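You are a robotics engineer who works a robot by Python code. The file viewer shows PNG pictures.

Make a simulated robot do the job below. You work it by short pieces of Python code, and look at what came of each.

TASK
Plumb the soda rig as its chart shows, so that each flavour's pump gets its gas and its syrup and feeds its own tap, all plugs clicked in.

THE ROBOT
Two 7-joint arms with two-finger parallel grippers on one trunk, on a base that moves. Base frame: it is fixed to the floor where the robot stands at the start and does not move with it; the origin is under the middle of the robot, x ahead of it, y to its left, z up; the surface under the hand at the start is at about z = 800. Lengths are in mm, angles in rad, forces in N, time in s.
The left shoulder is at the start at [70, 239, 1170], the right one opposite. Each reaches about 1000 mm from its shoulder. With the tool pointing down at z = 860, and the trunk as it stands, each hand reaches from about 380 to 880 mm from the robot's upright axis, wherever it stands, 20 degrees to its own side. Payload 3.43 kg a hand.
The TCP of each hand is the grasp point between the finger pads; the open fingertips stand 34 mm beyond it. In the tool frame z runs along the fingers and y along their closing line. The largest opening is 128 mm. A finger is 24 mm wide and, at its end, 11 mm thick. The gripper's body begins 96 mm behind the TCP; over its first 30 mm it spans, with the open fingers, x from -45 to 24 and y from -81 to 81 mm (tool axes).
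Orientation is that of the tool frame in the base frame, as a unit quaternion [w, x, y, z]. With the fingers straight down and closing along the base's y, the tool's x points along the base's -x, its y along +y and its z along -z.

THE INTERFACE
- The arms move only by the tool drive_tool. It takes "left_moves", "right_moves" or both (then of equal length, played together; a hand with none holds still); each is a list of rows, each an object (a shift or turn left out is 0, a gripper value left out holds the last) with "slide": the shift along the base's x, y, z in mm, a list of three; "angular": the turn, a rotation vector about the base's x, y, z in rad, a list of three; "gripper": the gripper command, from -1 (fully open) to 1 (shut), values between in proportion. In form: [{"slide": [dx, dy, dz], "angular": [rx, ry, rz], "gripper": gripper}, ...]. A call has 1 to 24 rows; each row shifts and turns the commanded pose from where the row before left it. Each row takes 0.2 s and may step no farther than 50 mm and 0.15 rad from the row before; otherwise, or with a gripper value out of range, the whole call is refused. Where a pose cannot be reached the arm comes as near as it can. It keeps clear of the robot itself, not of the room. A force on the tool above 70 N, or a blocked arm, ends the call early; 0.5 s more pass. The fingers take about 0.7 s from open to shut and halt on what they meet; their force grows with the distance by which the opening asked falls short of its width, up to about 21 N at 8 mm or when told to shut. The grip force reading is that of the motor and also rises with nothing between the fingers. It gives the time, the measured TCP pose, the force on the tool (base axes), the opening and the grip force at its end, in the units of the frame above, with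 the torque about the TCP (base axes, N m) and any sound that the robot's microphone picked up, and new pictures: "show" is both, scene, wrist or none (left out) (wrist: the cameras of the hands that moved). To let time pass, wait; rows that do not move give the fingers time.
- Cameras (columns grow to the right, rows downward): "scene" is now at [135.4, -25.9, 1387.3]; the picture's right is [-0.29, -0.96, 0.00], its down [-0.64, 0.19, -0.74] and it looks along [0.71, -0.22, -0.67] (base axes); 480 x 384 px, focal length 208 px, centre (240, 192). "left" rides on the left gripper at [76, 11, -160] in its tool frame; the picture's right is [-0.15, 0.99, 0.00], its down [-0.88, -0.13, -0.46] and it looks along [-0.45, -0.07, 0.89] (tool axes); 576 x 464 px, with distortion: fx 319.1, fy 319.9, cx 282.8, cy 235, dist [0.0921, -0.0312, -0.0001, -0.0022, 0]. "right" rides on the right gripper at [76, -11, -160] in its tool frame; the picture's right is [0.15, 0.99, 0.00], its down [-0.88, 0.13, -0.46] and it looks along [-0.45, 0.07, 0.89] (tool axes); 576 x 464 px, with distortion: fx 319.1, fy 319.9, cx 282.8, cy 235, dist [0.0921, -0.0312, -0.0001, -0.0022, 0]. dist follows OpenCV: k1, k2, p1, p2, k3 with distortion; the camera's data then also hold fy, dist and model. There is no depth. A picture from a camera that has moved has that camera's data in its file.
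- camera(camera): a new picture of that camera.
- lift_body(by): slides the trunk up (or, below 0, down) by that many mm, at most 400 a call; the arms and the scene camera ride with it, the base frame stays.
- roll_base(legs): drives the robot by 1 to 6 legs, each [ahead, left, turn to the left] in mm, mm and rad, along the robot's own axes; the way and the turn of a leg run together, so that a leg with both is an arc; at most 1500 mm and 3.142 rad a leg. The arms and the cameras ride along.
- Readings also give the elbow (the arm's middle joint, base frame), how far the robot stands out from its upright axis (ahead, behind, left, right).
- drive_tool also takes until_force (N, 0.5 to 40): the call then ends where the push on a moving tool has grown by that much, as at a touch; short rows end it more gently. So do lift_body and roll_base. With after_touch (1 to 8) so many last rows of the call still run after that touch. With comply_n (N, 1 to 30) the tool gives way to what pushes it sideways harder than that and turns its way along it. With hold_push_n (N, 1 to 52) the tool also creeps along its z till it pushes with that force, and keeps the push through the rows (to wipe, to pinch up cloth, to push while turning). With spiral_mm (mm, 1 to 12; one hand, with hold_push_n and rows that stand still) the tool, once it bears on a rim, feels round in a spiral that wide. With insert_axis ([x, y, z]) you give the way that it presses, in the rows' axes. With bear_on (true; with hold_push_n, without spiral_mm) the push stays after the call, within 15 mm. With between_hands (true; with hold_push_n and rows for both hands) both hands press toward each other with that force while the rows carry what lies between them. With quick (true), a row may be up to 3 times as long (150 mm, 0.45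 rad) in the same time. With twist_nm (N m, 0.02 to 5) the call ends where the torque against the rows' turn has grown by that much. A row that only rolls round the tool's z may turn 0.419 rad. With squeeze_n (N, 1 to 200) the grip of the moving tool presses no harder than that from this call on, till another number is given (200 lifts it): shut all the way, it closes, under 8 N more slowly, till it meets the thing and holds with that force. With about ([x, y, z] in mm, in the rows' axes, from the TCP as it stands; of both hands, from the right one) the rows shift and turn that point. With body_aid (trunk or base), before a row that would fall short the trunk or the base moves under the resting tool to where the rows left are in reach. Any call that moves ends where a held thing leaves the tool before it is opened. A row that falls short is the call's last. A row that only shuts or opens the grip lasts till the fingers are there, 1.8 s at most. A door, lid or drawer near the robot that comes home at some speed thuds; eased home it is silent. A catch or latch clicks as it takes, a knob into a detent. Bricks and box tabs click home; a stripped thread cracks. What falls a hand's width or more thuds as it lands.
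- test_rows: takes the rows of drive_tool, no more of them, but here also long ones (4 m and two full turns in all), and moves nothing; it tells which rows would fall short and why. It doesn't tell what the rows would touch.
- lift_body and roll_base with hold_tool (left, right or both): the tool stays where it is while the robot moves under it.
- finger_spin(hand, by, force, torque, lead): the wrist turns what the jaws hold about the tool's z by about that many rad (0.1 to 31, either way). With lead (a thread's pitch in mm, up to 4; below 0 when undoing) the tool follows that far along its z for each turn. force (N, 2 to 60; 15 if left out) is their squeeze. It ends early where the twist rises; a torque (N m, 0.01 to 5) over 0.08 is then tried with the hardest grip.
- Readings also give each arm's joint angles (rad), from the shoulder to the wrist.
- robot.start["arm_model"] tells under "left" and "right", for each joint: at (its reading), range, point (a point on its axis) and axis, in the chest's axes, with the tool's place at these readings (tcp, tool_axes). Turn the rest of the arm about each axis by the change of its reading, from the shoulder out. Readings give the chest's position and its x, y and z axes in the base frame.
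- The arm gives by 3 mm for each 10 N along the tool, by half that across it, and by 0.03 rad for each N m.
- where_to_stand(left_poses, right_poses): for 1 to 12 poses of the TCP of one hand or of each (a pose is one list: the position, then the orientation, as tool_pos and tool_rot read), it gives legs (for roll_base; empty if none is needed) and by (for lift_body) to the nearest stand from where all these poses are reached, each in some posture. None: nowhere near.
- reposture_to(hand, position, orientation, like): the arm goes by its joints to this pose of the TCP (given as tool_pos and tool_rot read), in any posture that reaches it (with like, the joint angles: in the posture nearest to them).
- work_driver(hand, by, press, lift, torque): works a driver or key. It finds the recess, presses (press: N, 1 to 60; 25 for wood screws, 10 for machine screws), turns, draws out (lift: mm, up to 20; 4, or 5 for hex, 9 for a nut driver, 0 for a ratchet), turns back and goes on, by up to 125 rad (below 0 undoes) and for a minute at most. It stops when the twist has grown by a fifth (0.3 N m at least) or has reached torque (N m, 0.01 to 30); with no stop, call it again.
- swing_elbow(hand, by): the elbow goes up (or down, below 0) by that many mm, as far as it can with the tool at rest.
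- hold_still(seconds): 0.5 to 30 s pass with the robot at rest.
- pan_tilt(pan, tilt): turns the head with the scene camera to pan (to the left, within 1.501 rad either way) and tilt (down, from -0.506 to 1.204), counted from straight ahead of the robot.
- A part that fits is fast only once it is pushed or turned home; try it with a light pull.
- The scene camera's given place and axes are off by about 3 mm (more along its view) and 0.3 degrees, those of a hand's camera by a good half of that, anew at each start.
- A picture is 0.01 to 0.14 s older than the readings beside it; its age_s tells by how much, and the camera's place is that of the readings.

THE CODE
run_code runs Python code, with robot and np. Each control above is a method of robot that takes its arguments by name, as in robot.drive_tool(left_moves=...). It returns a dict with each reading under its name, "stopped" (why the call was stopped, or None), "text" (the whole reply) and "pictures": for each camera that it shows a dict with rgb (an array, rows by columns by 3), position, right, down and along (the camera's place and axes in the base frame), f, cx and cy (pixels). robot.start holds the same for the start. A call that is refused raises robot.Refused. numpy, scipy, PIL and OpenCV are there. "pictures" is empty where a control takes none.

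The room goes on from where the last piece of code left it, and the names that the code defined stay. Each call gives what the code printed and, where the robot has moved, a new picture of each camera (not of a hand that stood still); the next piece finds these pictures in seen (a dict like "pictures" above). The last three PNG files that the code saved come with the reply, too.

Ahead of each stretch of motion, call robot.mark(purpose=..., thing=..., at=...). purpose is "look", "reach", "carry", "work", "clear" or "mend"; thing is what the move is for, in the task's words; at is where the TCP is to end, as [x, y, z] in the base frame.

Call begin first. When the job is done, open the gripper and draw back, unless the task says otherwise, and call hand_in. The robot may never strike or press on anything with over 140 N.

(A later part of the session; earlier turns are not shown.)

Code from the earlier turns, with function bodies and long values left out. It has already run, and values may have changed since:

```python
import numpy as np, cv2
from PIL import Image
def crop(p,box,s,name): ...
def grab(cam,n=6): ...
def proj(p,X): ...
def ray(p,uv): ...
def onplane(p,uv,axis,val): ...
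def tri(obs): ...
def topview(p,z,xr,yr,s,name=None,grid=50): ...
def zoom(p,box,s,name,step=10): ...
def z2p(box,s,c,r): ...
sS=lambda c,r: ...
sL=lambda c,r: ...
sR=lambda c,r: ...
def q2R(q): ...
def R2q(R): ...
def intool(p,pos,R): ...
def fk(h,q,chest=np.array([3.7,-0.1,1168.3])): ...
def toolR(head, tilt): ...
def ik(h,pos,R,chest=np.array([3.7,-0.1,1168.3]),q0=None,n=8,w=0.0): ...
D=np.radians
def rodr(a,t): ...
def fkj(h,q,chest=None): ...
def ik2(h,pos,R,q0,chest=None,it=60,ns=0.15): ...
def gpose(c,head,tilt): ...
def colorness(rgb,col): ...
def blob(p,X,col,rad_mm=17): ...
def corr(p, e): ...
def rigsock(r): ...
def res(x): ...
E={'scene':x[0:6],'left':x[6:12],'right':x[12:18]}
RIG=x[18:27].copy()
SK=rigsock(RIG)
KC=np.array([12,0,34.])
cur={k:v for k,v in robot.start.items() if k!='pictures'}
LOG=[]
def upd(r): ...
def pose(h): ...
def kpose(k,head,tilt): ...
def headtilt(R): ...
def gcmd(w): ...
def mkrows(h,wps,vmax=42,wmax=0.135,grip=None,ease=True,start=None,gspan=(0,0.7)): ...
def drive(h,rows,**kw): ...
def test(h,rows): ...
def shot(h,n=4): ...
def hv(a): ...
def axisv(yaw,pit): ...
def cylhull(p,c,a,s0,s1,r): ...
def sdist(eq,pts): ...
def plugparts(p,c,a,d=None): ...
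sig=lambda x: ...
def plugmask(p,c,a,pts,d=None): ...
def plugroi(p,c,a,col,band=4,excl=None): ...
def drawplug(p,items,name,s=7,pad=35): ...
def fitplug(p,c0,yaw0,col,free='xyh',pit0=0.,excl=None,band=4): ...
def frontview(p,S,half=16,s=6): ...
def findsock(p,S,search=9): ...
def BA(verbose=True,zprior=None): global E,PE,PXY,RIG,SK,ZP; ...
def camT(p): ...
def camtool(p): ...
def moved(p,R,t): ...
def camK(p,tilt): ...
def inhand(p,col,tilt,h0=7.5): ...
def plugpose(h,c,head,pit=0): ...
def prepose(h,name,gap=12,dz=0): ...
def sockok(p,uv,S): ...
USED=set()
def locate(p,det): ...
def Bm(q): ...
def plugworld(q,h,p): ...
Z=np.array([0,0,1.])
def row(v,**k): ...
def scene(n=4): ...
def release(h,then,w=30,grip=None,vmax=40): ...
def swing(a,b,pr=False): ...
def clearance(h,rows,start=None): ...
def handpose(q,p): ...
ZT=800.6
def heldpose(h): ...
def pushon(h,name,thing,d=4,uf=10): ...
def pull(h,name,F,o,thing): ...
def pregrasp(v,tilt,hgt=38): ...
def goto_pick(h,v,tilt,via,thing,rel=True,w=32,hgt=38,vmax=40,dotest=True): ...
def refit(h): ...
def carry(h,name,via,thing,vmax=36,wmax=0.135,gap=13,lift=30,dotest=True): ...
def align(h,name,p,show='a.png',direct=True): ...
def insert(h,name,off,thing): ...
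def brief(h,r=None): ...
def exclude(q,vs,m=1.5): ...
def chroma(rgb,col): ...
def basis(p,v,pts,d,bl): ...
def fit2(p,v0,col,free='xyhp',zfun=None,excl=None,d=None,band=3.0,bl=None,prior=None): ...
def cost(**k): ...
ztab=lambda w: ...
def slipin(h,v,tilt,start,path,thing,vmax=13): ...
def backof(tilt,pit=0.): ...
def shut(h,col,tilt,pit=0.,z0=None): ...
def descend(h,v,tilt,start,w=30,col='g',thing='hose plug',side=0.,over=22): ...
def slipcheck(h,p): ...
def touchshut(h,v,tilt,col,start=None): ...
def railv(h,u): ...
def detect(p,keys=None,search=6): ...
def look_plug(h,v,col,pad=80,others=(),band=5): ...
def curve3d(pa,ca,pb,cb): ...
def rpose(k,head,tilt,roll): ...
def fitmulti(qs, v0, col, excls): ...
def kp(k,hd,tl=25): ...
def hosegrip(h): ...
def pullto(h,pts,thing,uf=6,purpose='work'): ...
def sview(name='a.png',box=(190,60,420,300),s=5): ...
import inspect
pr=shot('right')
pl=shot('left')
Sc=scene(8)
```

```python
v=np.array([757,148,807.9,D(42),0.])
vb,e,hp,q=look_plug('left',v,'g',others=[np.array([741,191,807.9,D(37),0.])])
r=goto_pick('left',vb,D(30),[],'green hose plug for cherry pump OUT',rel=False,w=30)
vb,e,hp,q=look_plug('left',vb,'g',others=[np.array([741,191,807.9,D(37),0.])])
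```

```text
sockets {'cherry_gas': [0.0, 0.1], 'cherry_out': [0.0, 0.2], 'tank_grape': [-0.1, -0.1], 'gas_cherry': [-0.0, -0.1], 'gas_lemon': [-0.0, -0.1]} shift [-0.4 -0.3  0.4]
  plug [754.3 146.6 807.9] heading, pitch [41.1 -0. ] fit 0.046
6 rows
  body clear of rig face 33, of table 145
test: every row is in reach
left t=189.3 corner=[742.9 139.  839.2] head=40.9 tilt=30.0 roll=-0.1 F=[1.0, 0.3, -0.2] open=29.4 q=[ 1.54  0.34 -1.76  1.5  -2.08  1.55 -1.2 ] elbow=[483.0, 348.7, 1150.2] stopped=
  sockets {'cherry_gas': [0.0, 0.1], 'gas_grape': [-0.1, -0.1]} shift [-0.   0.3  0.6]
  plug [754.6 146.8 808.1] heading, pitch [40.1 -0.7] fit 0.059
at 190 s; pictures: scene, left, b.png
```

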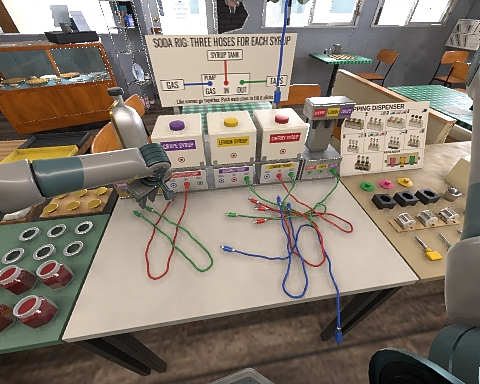

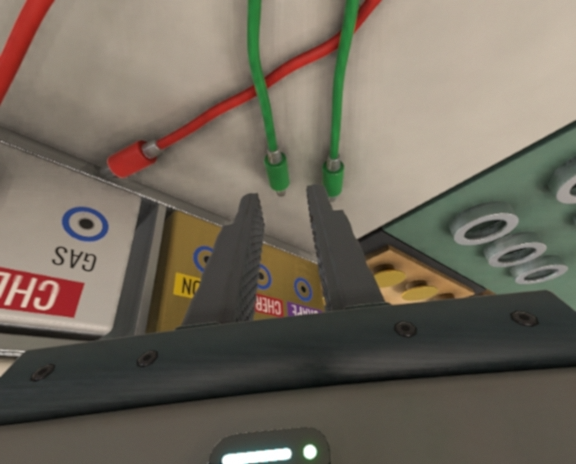

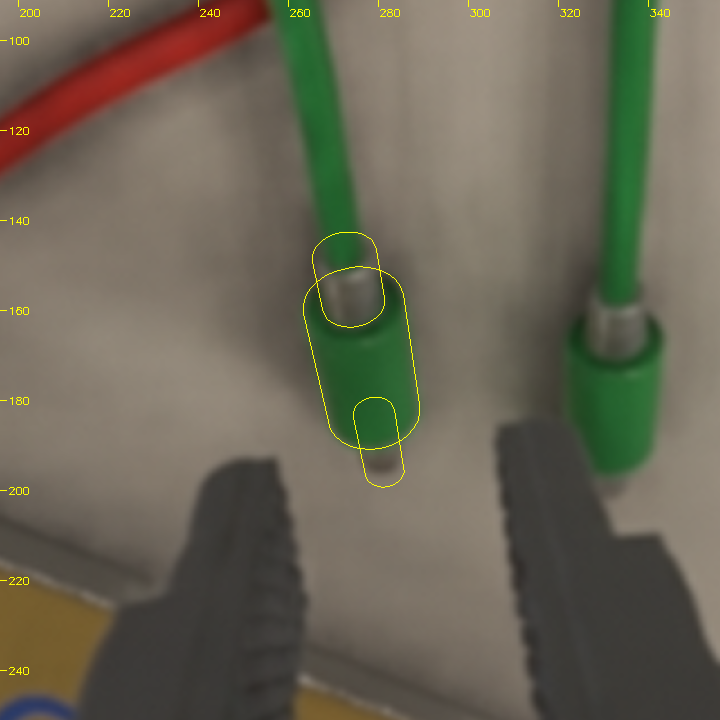

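```python
ok=descend('left',vb,D(30),hp,col='g',thing='green hose plug for cherry pump OUT')
print(ok)
if ok:
    pA,off,det=carry('left','cherry_out',[(730,90,880,25),(730,-10,880,0)],'green hose plug to cherry pump OUT',vmax=32)
    print(off)
```

```text
body clear of rig face 32, of table 112
left t=190.7 corner=[745.8 139.8 804.6] head=40.4 tilt=30.2 roll=0.0 F=[0.1, 0.3, 0.3] open=29.4 q=[ 1.5   0.32 -1.78  1.47 -2.12  1.5  -1.2 ] elbow=[483.5, 347.5, 1130.7] stopped=
left t=192.3 corner=[749.2 137.8 799.6] head=40.4 tilt=30.2 roll=0.0 F=[0.1, 0.4, 0.4] open=29.4 q=[ 1.49  0.31 -1.78  1.45 -2.13  1.49 -1.2 ] elbow=[484.6, 343.8, 1128.5] stopped=stopped in row 5 (left hand): the force on the tool changed by as much as was asked; the c
left t=192.9 corner=[747.8 137.8 799.9] head=40.4 tilt=30.1 roll=0.2 F=[-0.5, 0.1, 0.8] open=14.4 q=[ 1.49  0.32 -1.79  1.45 -2.13  1.49 -1.2 ] elbow=[484.6, 343.8, 1128.5] stopped=
in hand (from corner): [10.87 -0.52  7.7 ] pitch 0.0 fit 0.149 | free [11.3 -0.8  7.7] [-1.1  3.2] 0.133
True
11 rows
  body clear of rig face 31, of table 119
test: every row is in reach
left t=198.0 corner=[752.  -50.  842.4] head=-8.1 tilt=30.0 roll=-0.2 F=[-0.2, 0.1, 0.1] open=14.3 q=[ 1.54  0.16 -1.76  1.43 -2.08  1.18 -1.86] elbow=[498.7, 275.2, 1149.0] stopped=
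  in hand now [12.  -0.3  7.7] [-0.   3.8] was [11.3 -0.8  7.7] [-1.1  3.2] fit 0.13
  sockets {'cherry_gas': [0.1, -0.1], 'cherry_out': [-0.1, 0.1], 'grape_gas': [-0.0, -0.0], 'grape_in': [0.1, 0.0], 'gas_lemon': [-0.1, -0.1]} shift [ 0.1 -1.3  0.5]
  cherry_out: gap 11.5, need left -0.6, up 0.1; plug yaw -0.2 pitch -0.0
[11.52650114 -0.63638369  0.11946196]
at 198 s; pictures: scene, left, c.png, a.png
```

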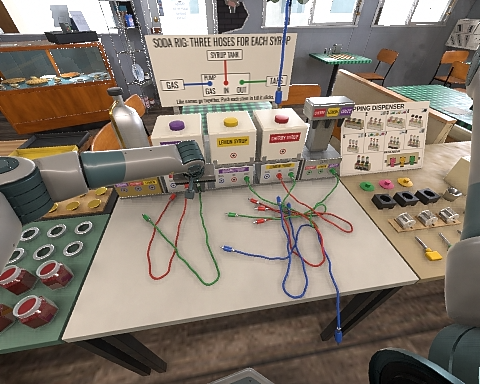

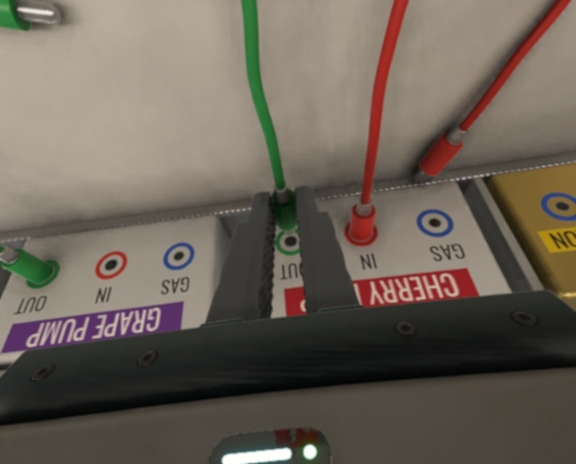

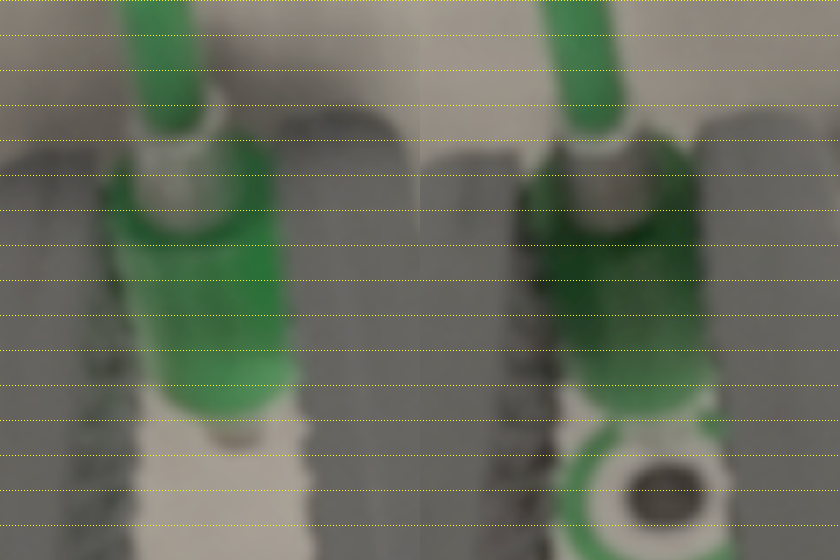

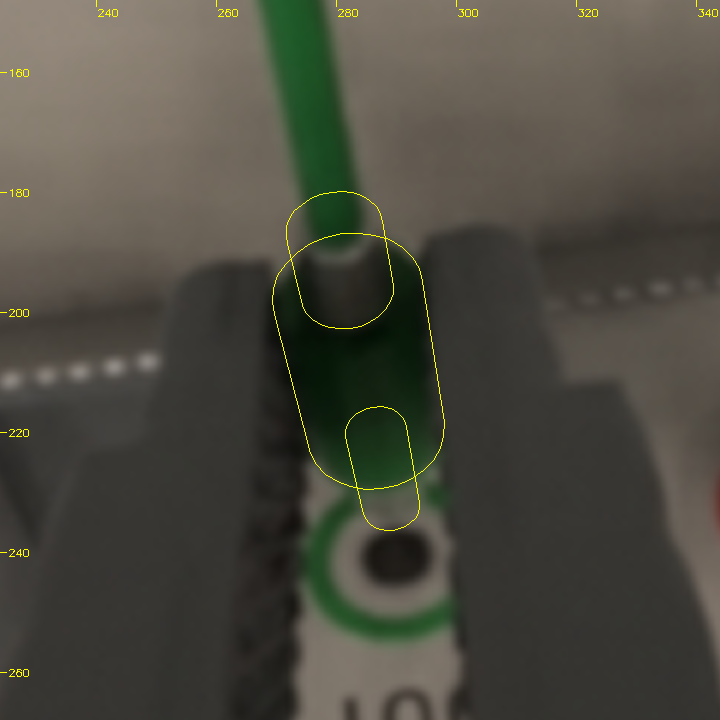

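```python
print(insert('left','cherry_out',off,'green plug into cherry pump OUT'),USED)
Sc=scene(6);topview(Sc,803,(230,900),(-700,420),1.1,'b.png');
```

```text
left t=200.8 corner=[778.  -54.4 841.5] head=-7.9 tilt=29.0 roll=0.0 F=[-15.5, 5.9, 2.3] open=14.3 q=[ 1.54  0.11 -1.75  1.28 -2.03  1.16 -1.96] elbow=[501.4, 253.7, 1143.5] stopped=
   extra {'heard': 'snap'}
  sockets {'cherry_gas': [-0.0, -0.1], 'grape_gas': [-0.0, -0.0], 'grape_in': [0.1, 0.0]} shift [ 0.  -1.2  0.6]
  cherry_out: gap -15.1, need left 0.2, up 0.9; plug yaw 0.0 pitch -0.9
  heard snap push 16.2
left t=202.6 corner=[778.8 -55.4 840.8] head=-7.9 tilt=30.2 roll=-0.1 F=[5.9, -2.0, 0.0] open=14.3 q=[ 1.54  0.13 -1.75  1.32 -2.06  1.15 -1.93] elbow=[498.4, 259.5, 1143.7] stopped=
  sockets {'cherry_gas': [-0.0, -0.0], 'grape_gas': [-0.0, 0.0], 'grape_in': [0.1, 0.0]} shift [0.3 0.5 0.7]
  cherry_out: gap -15.0, need left 0.1, up 0.6; plug yaw -0.2 pitch 0.3
  pull 6.1 N, moved out 0.1 heard None
True {'cherry_in', 'cherry_out', 'lemon_out', 'lemon_in', 'grape_out', 'tap_grape'}
at 203 s; pictures: scene, left, a.png, b.png
```

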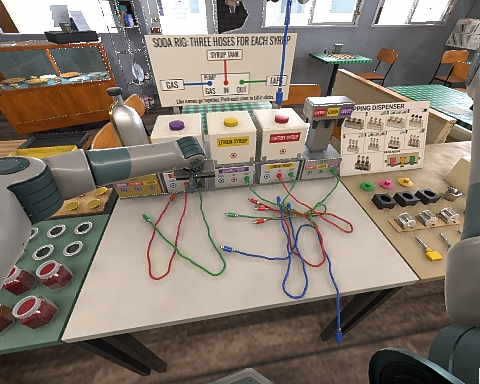

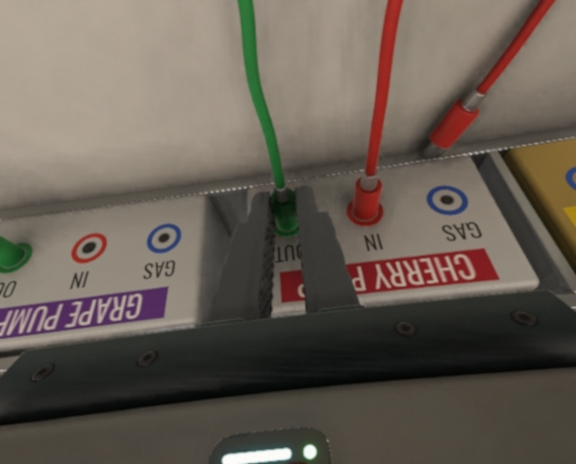

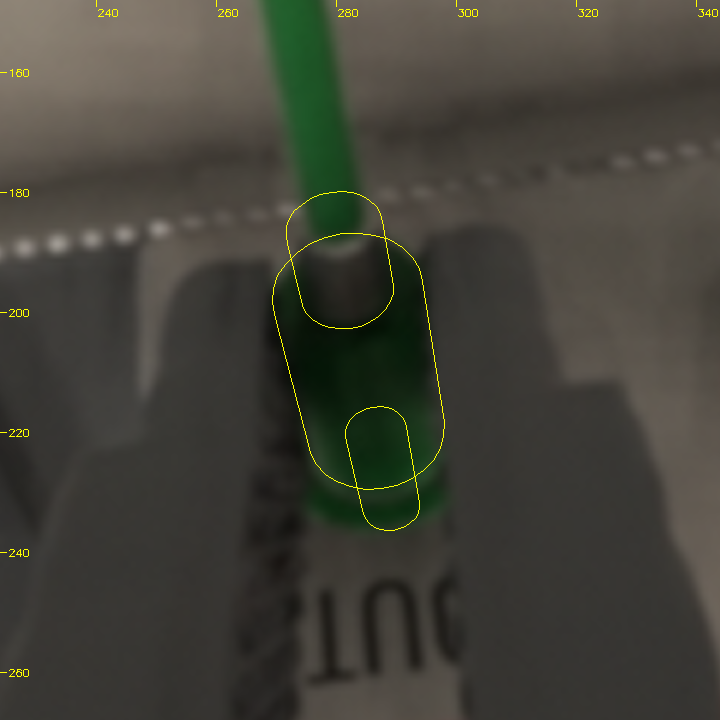

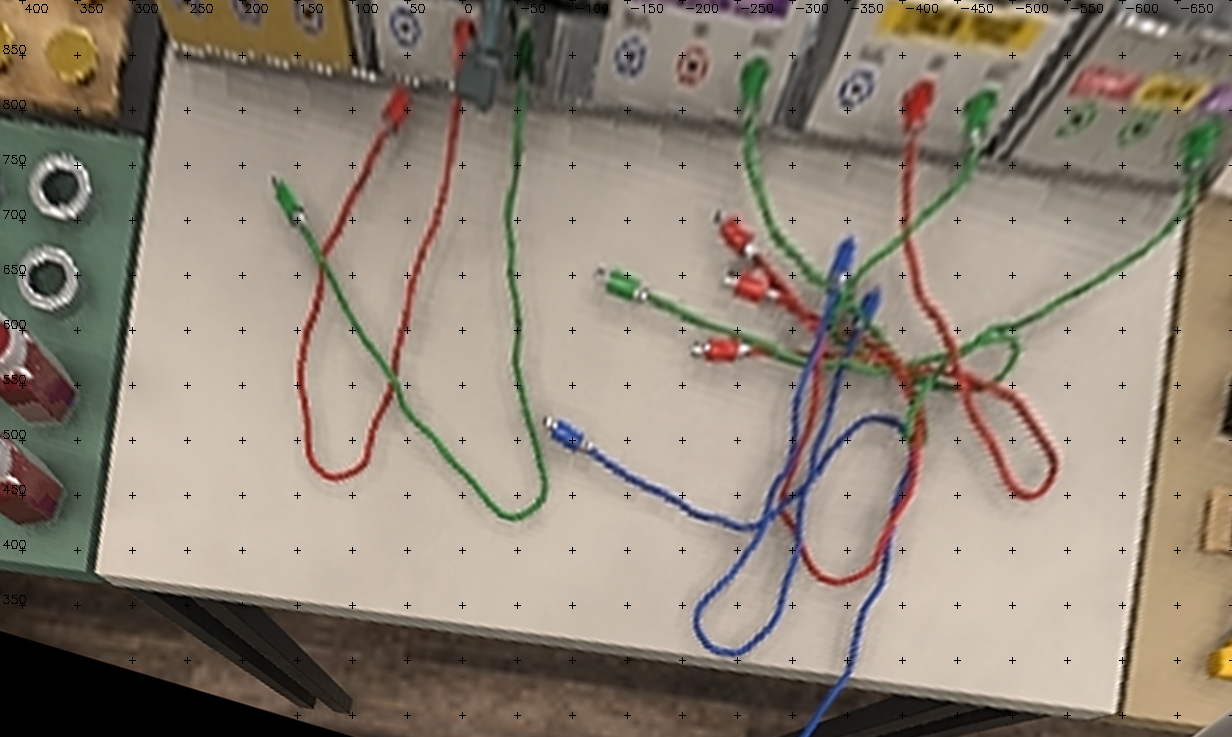

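```python
tp=kpose((570,500,1000),D(-10),D(25))
rows=release('left',[kpose((690,20,930),D(-8),D(30)),kpose((620,300,985),D(-10),D(28)),tp],w=30,vmax=46)
clearance('left',rows[1:]);t=test('left',rows[1:]);assert 'every row is in reach' in t['text']
robot.mark(purpose='clear',thing='green plug in cherry pump OUT',at=[float(x) for x in tp[0]])
drive('left',rows)
P=[(605,60,1590,55,90),(610,262,1440,62,80),(600,270,1380,64,76),(445,280,1225,70,55),(412,200,1130,55,42),(410,95,1005,25,22),(405,-65,828,10,8)]
rows=mkrows('right',[kpose(x[:3],D(x[3]),D(x[4])) for x in P],vmax=36)
print(len(rows));clearance('right',rows);test('right',rows);
```

```text
body clear of rig face 45, of table 167
test: every row is in reach
left t=208.6 corner=[ 566.2  501.7 1000.9] head=-10.0 tilt=24.8 roll=-0.3 F=[-0.1, -0.3, -0.1] open=29.6 q=[ 1.82  1.43 -1.61  1.95 -1.61  1.34 -2.78] elbow=[160.1, 659.7, 1189.4] stopped=
41
  body clear of rig face 331, of table 155
test: every row is in reach
at 209 s; pictures: scene, left
```

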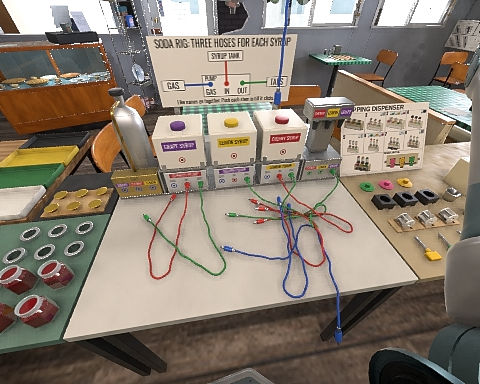

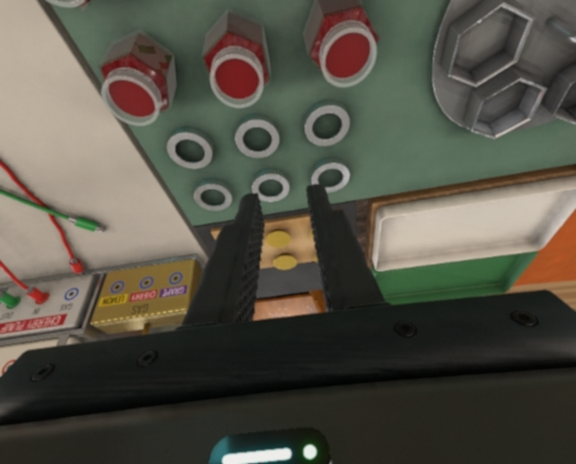

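```python
P=[(605,20,1585,55,90),(612,245,1450,62,80)]
wps=[kpose(x[:3],D(x[3]),D(x[4])) for x in P]
rows=mkrows('right',wps,vmax=38);print(len(rows));test('right',rows)
robot.mark(purpose='carry',thing='blue hose to the free left strip of the table',at=[float(x) for x in wps[-1][0]])
drive('right',rows)
a=shot('scene',1);b=shot('left',1)
Image.fromarray(cv2.resize(a['rgb'],None,fx=2,fy=2,interpolation=cv2.INTER_CUBIC)).save('a.png');Image.fromarray(b['rgb']).save('b.png')
```

```text
17
test: every row is in reach
right t=213.8 corner=[ 613.1  243.9 1450.2] head=61.8 tilt=79.8 roll=-0.1 F=[0.5, 0.0, 0.0] open=5.3 q=[ 1.86  0.11 -0.96  1.56  1.2  -0.97  0.57] elbow=[475.9, -261.0, 1306.2] stopped=
at 214 s; pictures: scene, right, a.png, b.png
```

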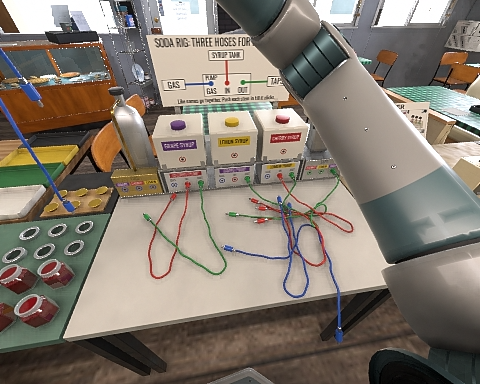

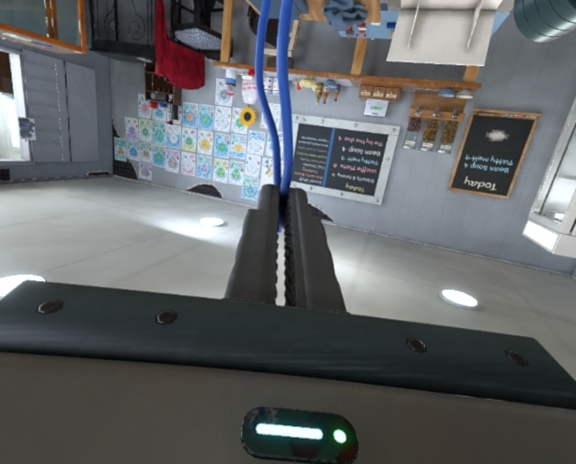

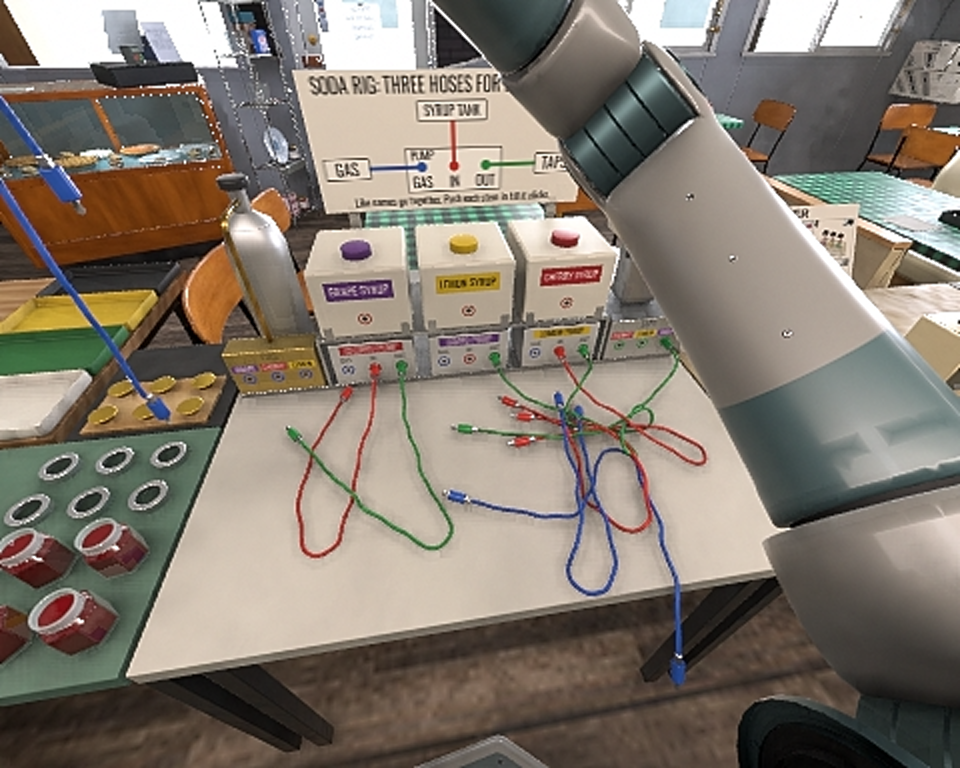

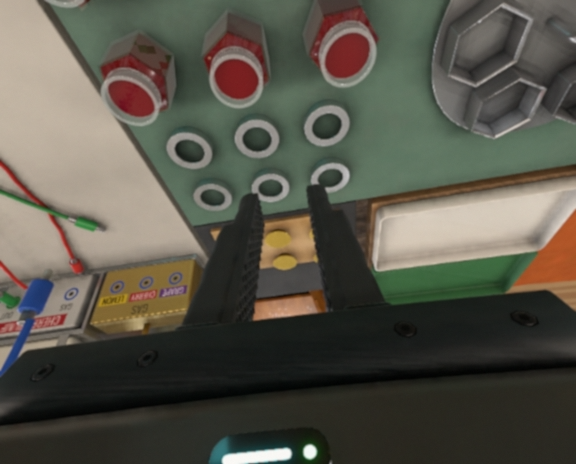

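```python
def blue_end(p,box,dirv):
    im=p['rgb'].astype(float);m=(im[...,2]>im[...,0]+45)&(im[...,2]>im[...,1]+30)
    mm=np.zeros_like(m);x0,y0,x1,y1=box;mm[y0:y1,x0:x1]=m[y0:y1,x0:x1]
    dt=cv2.distanceTransform(mm.astype(np.uint8),cv2.DIST_L2,3);ys,xs=np.nonzero(dt>=0.75*dt.max());return xs.mean(),ys.mean()
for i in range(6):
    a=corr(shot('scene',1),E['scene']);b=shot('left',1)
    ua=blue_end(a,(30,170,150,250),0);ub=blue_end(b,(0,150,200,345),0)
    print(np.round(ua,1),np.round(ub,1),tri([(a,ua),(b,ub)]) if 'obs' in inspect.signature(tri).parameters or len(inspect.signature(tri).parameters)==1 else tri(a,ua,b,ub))
```

```text
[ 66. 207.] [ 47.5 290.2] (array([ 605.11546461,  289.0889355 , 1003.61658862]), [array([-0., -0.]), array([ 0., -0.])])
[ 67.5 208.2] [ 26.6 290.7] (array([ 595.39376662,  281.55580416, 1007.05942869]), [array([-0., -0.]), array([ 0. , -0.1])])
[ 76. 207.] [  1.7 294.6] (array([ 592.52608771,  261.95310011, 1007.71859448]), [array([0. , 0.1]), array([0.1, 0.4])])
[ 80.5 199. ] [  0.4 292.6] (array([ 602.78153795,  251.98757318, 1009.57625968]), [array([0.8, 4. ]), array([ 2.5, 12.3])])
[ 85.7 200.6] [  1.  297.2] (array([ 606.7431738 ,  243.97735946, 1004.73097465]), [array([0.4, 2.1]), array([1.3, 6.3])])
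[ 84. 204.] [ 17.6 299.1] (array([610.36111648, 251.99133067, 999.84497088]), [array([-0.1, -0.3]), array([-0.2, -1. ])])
at 217 s; pictures: none, as the robot has not moved
```

```python
for i in range(4):
    a=corr(shot('scene',1),E['scene'])
    ua=blue_end(a,(5,60,70,125),0);d=ray(a,ua);o=a['position']
    print(np.round(ua,1),[(o+d*(x-o[0])/d[0]).round(0) for x in(590,620,650)])
pr=shot('right',1);zoom(pr,(200,0,380,260),4,'a.png',20);print(cur['right_opening'],cur['right_gripper_force'])
```

```text
[29.6 91.2] [array([ 590.,  207., 1272.]), array([ 620.,  223., 1265.]), array([ 650.,  238., 1258.])]
[29.5 91.4] [array([ 590.,  208., 1272.]), array([ 620.,  223., 1265.]), array([ 650.,  238., 1258.])]
[29.6 91.2] [array([ 590.,  207., 1272.]), array([ 620.,  223., 1265.]), array([ 650.,  238., 1258.])]
[29.6 91.4] [array([ 590.,  207., 1272.]), array([ 620.,  223., 1265.]), array([ 650.,  238., 1258.])]
5.3 21.2
at 220 s; pictures: a.png
```

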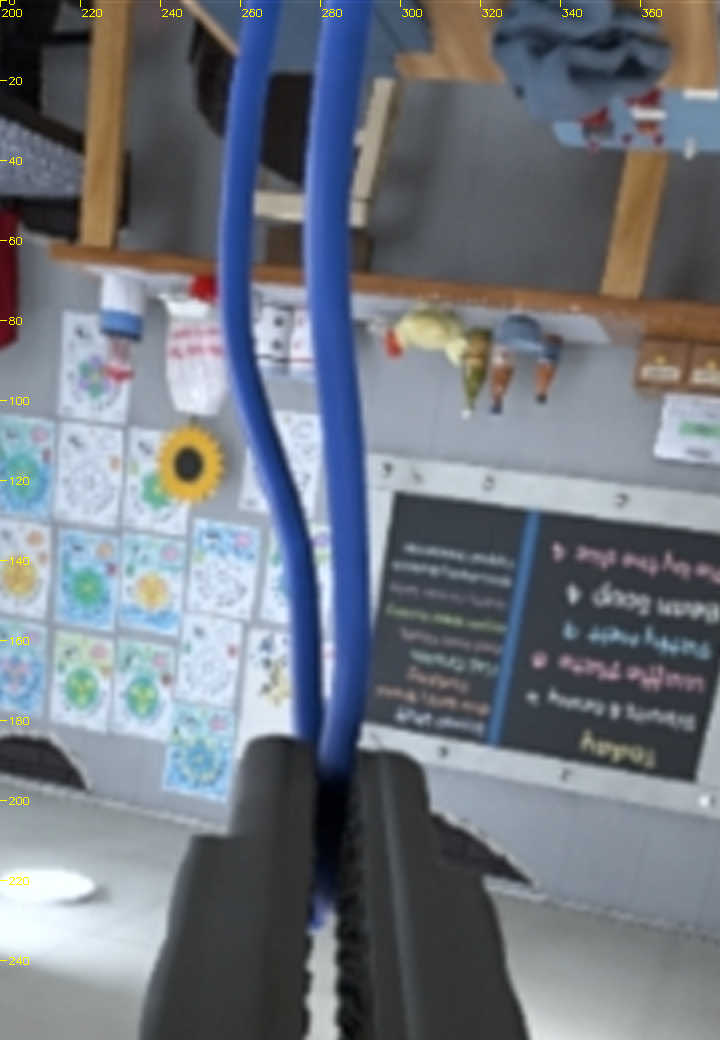

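```python
P=[(650,236,1315,60,62),(635,242,1280,60,58),(455,250,1105,55,44),(422,192,1028,35,33),(417,140,972,14,22),(402,-2,826,2,8)]
wps=[kpose(x[:3],D(x[3]),D(x[4])) for x in P]
rows=mkrows('right',wps,vmax=33);print(len(rows));clearance('right',rows);t=test('right',rows);assert 'every row is in reach' in t['text']
robot.mark(purpose='carry',thing='blue hose to the free left strip of the table',at=[float(x) for x in wps[-1][0]])
drive('right',rows)
Sc=scene(4);topview(Sc,803,(230,900),(-700,420),1.1,'b.png');
Image.fromarray(shot('left',2)['rgb']).save('a.png')
```

```text
27
  body clear of rig face 353, of table 153
test: every row is in reach
right t=230.2 corner=[403.4  -2.2 824.3] head=2.2 tilt=8.2 roll=0.2 F=[-0.4, 0.1, 0.2] open=5.3 q=[ 1.43  0.28 -1.67  2.28  1.24 -1.61  1.97] elbow=[487.7, -325.7, 1108.2] stopped=
at 230 s; pictures: scene, right, b.png, a.png
```

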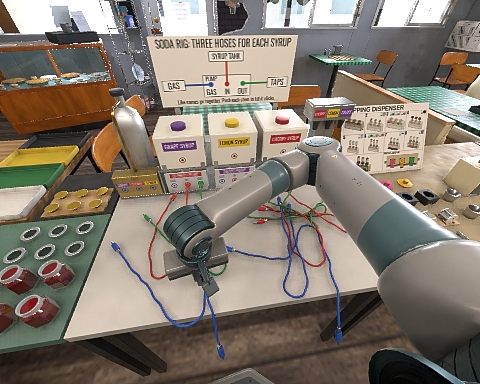

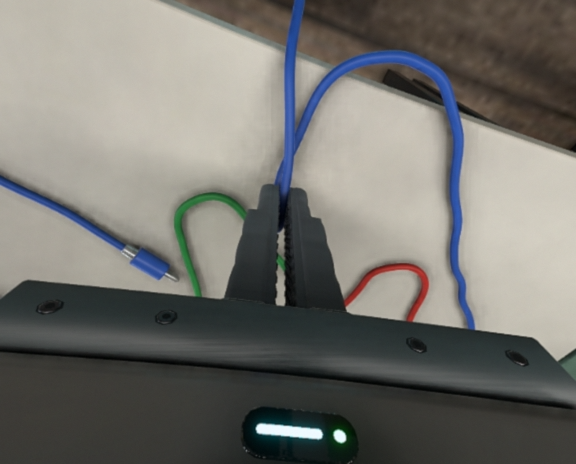

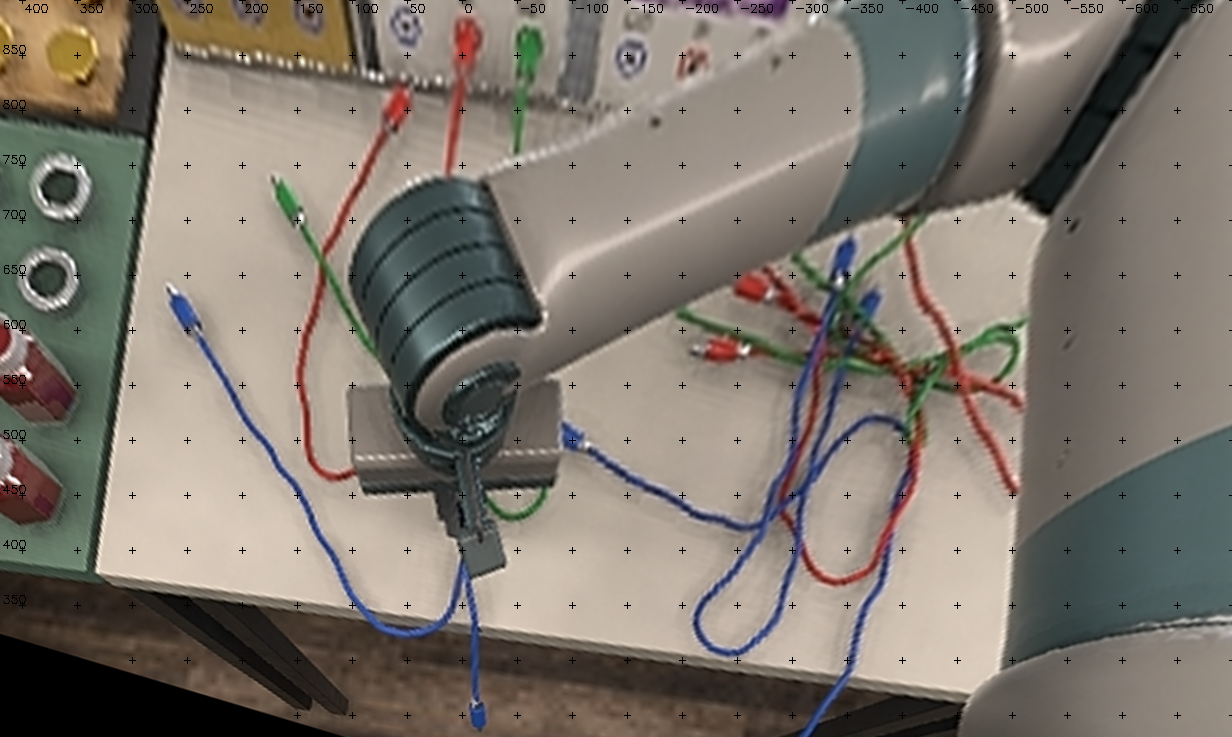

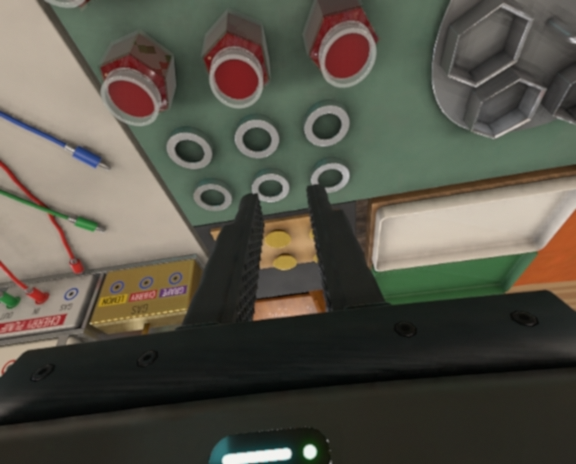

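```python
print(LOG[-1][-900:])
for hd in(-60,-80,-100):
    P=[(430,40,960,-20,10),(430,50,975,hd,10),(412,-5,826,hd,8)]
    rows=mkrows('right',[kpose(x[:3],D(x[3]),D(x[4])) for x in P],vmax=33);test('right',rows)
pr=shot('right',2);zoom(pr,(180,0,480,260),4,'a.png',20);
print(robot.start['arm_model']['right'])
```

```text
]
left_tool_rot: [0.214, 0.085, 0.973, -0.021]
left_ft_force: [0.7, 0.0, 0.4]
left_torque: [0.05, -0.02, -0.02]
left_opening: 29.6
left_gripper_force: 0.0
left_joint angles: [1.836, 1.428, -1.632, 1.955, -1.613, 1.333, -2.775]
left_elbow: [161.1, 657.9, 1192.8]
right_tool_pos: [410.5, -2.0, 859.7]
right_tool_rot: [0.071, -0.019, 0.997, 0.003]
right_ft_force: [-0.4, 0.1, 0.2]
right_torque: [-0.01, -0.01, -0.02]
right_opening: 5.3
right_gripper_force: 21.3
right_joint angles: [1.433, 0.276, -1.67, 2.278, 1.244, -1.606, 1.969]
right_elbow: [487.7, -325.7, 1108.2]
right joints allow a turn about the tool's z of: [1.222, -5.411]
trunk travel left (down, up): [-647.0, 293.0]
robot x, y, heading: [0.8, 1.2, 0.0]
stands out: [592.0, 299.0, 733.0, 397.0]
chest position: [4.6, 2.1, 1167.9]
chest axes: [[1.0, 0.0, -0.0033], [0.0, 1.0, -0.0019], [0.0033, 0.0019, 1.0]]
head pan, tilt: [-0.295, 0.726]
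test: every row is in reach
test: right hand would fall short: row 18, 19 (row 18: the arm would meet the robot's body; short by 6.0 mm and 0.0 rad; another posture of the arm reaches the last pose; with body_aid the robot looks for a place from which the rows are in reach)
test: right hand would fall short: row 19, 20, 21, 22 (row 19: the arm would meet the robot's body; short by 24.0 mm and 0.0 rad; another posture of the arm reaches the last pose; with body_aid the robot looks for a place from which the rows are in reach)
{'at': [2.30628, 0.88959, -1.49348, 1.87099, -0.88593, 2.0101, -1.98252], 'range': [[-1.15192, 2.96706], [-0.40143, 2.56563], [-2.56563, 2.56563], [0.03491, 2.51327], [-2.86234, 2.86234], [-2.00713, 2.00713], [-3.00197, 3.00197]], 'point': [[65.7, -162.0, 0.8], [65.7, -238.2, 0.9], [125.5, -338.0, 55.5], [282.0, -550.3, 201.8], [340.3, -479.0, 266.6], [422.5, -289.0, 364.3], [422.9, -289.1, 309.3]], 'axis': [[0.0, -1.0, 0.0011], [0.6737, -0.0008, -0.739], [0.4654, -0.7763, 0.4251], [-0.716, -0.0479, 0.6964], [0.3594, 0.8299, 0.4267], [-0.9164, 0.4001, -0.0064], [0.0064, -0.0011, -1.0]], 'slides': [False, False, False, False, False, False, False], 'tcp': [424.0, -289.3, 128.3], 'tool_axes': [[-1.0, 0.0, -0.0064], [0.0, 1.0, -0.0011], [0.0064, -0.0011, -1.0]]}
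at 230 s; pictures: scene, a.png
```

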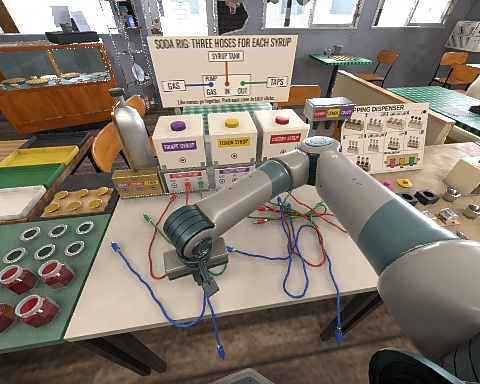

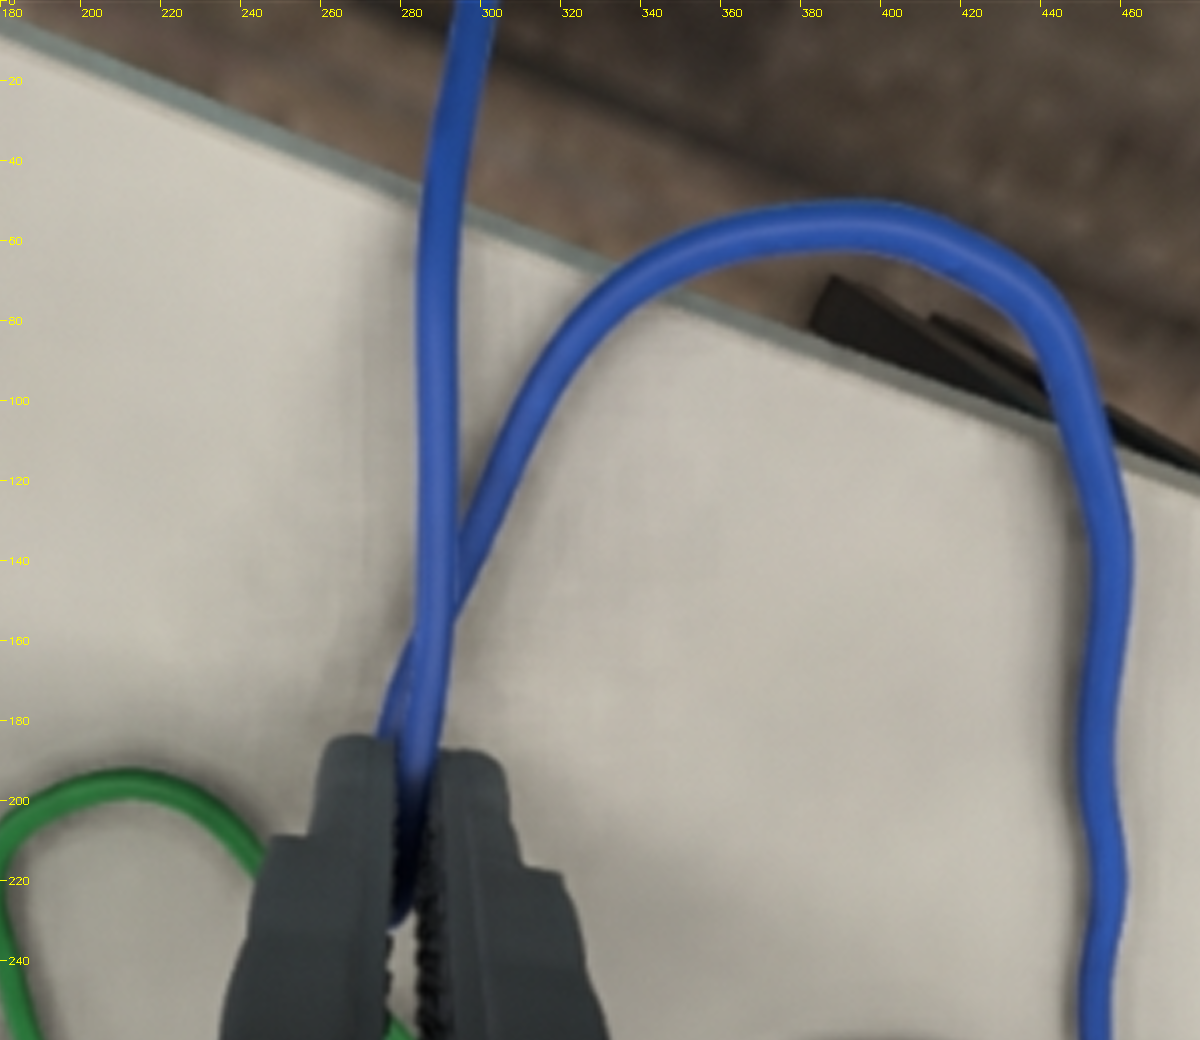

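```python
P=[(418,25,925,-12,10),(452,112,985,-58,10),(458,108,945,-62,10),(486,46,822,-63,8)]
wps=[kpose(x[:3],D(x[3]),D(x[4])) for x in P]
rows=mkrows('right',wps,vmax=28);print(len(rows));clearance('right',rows);t=test('right',rows);assert 'every row is in reach' in t['text']
robot.mark(purpose='mend',thing='blue hose: short end back onto the table',at=[float(x) for x in wps[-1][0]])
drive('right',rows)
Sc=scene(4);topview(Sc,803,(230,900),(-700,420),1.1,'b.png');
```

```text
18
  body clear of rig face 239, of table 149
test: every row is in reach
right t=234.4 corner=[481.   46.1 822.1] head=-63.1 tilt=7.9 roll=-0.2 F=[0.3, 0.0, 0.5] open=5.3 q=[ 1.56  0.13 -1.76  1.88  1.46 -1.53  2.87] elbow=[499.2, -264.1, 1157.4] stopped=
at 235 s; pictures: scene, right, b.png
```

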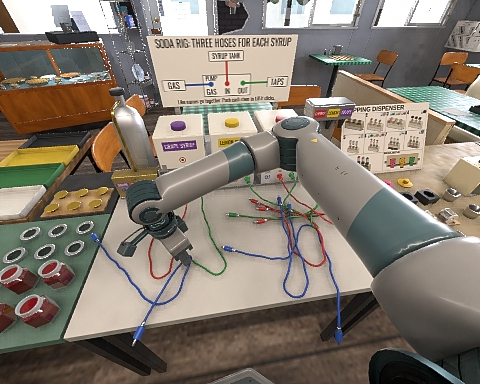

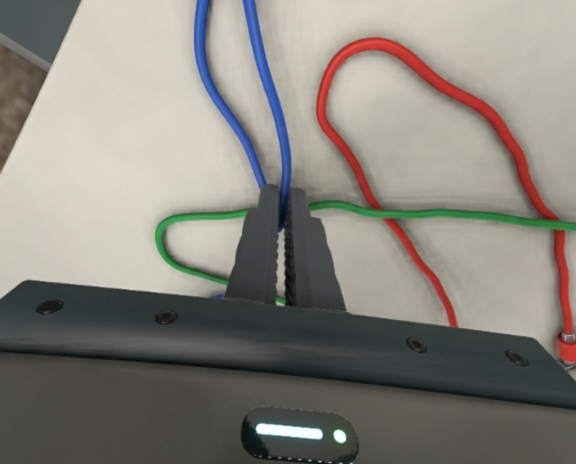

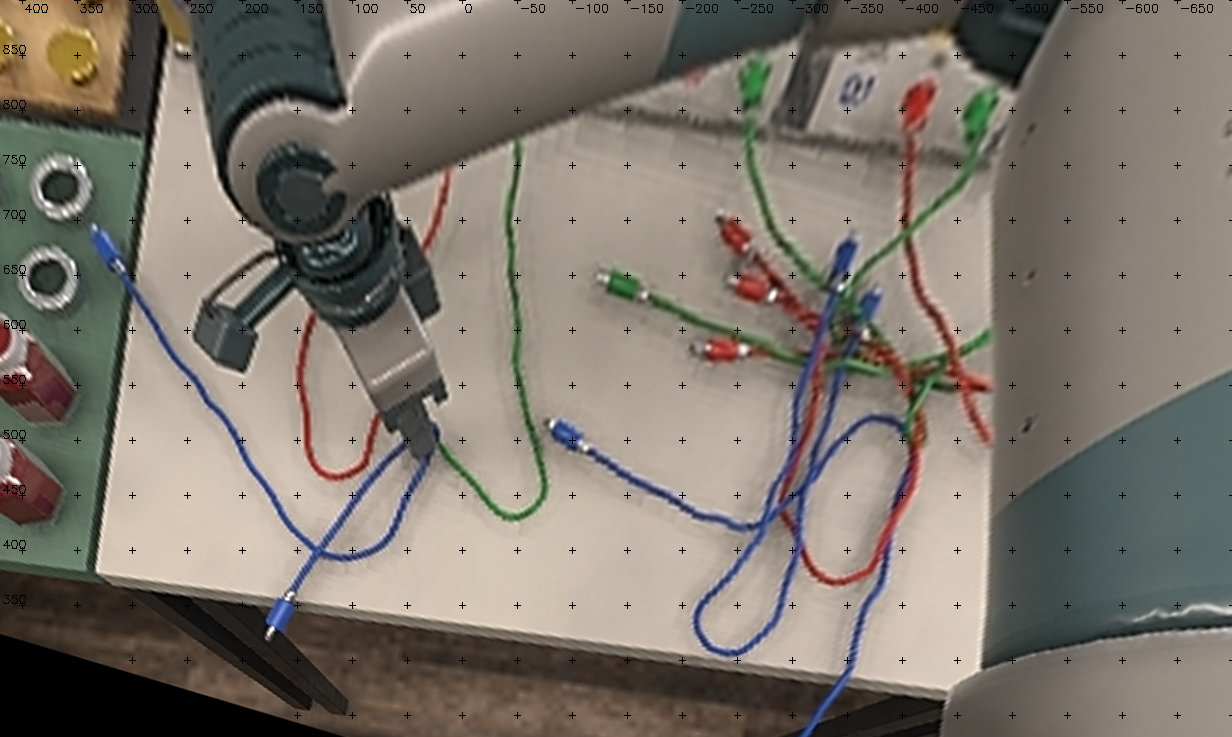

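```python
P=[(548,-2,816,-55,8)]
wps=[kpose(x[:3],D(x[3]),D(x[4])) for x in P]
rows=mkrows('right',wps,vmax=22);print(len(rows));clearance('right',rows);t=test('right',rows);assert 'every row is in reach' in t['text']
robot.mark(purpose='mend',thing='blue hose: short end back onto the table',at=[float(x) for x in wps[-1][0]])
drive('right',rows)
Sc=scene(4);topview(Sc,803,(230,900),(-700,420),1.1,'b.png');Image.fromarray(shot('left',2)['rgb']).save('a.png')
```

```text
6
  body clear of rig face 174, of table 143
test: every row is in reach
right t=236.2 corner=[550.3  -3.5 817.2] head=-54.9 tilt=8.2 roll=0.1 F=[-1.1, 0.3, 0.5] open=5.3 q=[ 1.58  0.24 -1.8   1.8   1.44 -1.46  2.53] elbow=[490.1, -312.2, 1162.9] stopped=
at 236 s; pictures: scene, right, b.png, a.png
```

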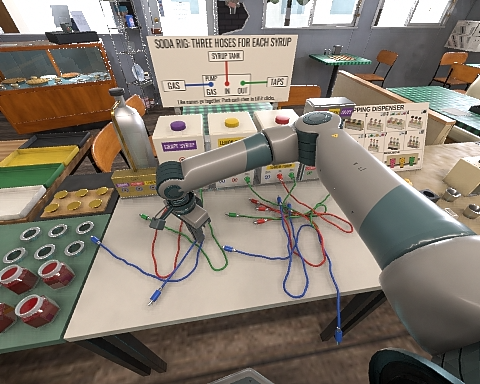

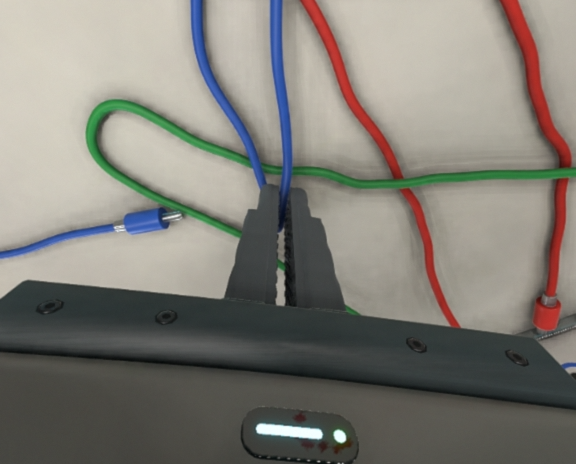

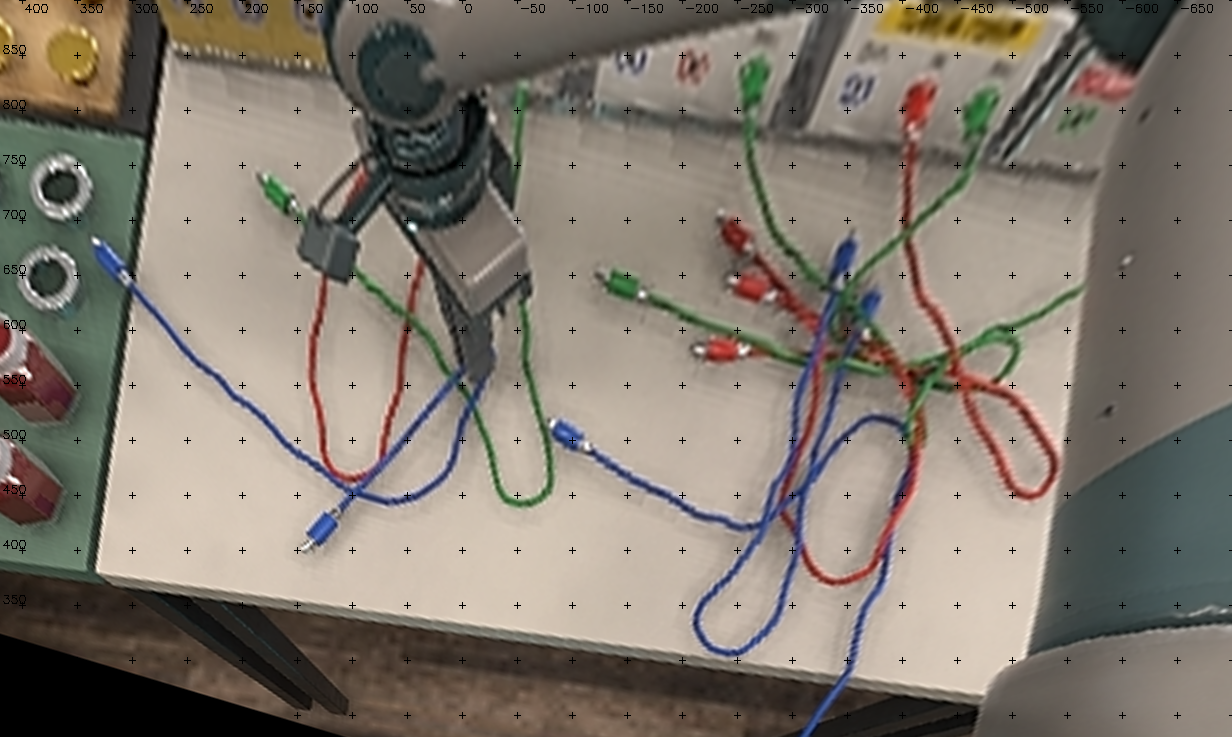

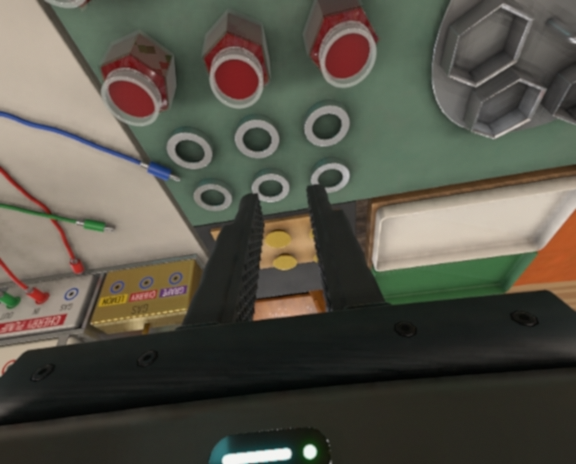

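```python
p,R=pose('right')
robot.mark(purpose='clear',thing='blue hose',at=[float(x) for x in p+Z*45])
drive('right',[{'gripper':gcmd(24)}])
wps=[(p+Z*45,R),kpose((535,-200,915),D(-42),D(6)),kpose((530,-345,905),D(-30),D(4))]
rows=mkrows('right',wps,vmax=42,grip=34);clearance('right',rows);t=test('right',rows);assert 'every row is in reach' in t['text']
robot.mark(purpose='reach',thing='hoses in the heap',at=[float(x) for x in wps[-1][0]])
drive('right',rows)
H1=shot('right');zoom(H1,(0,0,576,330),2.2,'a.png',0)
Sc=scene(4);topview(Sc,803,(230,900),(-700,420),1.1,'b.png');
```

```text
right t=236.8 corner=[550.3  -3.4 817.1] head=-54.9 tilt=8.2 roll=0.1 F=[0.1, -0.4, -0.3] open=24.2 q=[ 1.58  0.24 -1.8   1.79  1.44 -1.47  2.53] elbow=[490.1, -312.2, 1162.9] stopped=
  body clear of rig face 156, of table 161
test: every row is in reach
right t=239.7 corner=[ 530.3 -343.1  904.3] head=-29.9 tilt=3.9 roll=0.2 F=[0.5, -0.8, -0.1] open=34.5 q=[ 1.7   1.07 -1.72  2.04  1.54 -1.5   1.49] elbow=[303.7, -600.0, 1194.5] stopped=
at 240 s; pictures: scene, right, a.png, b.png
```

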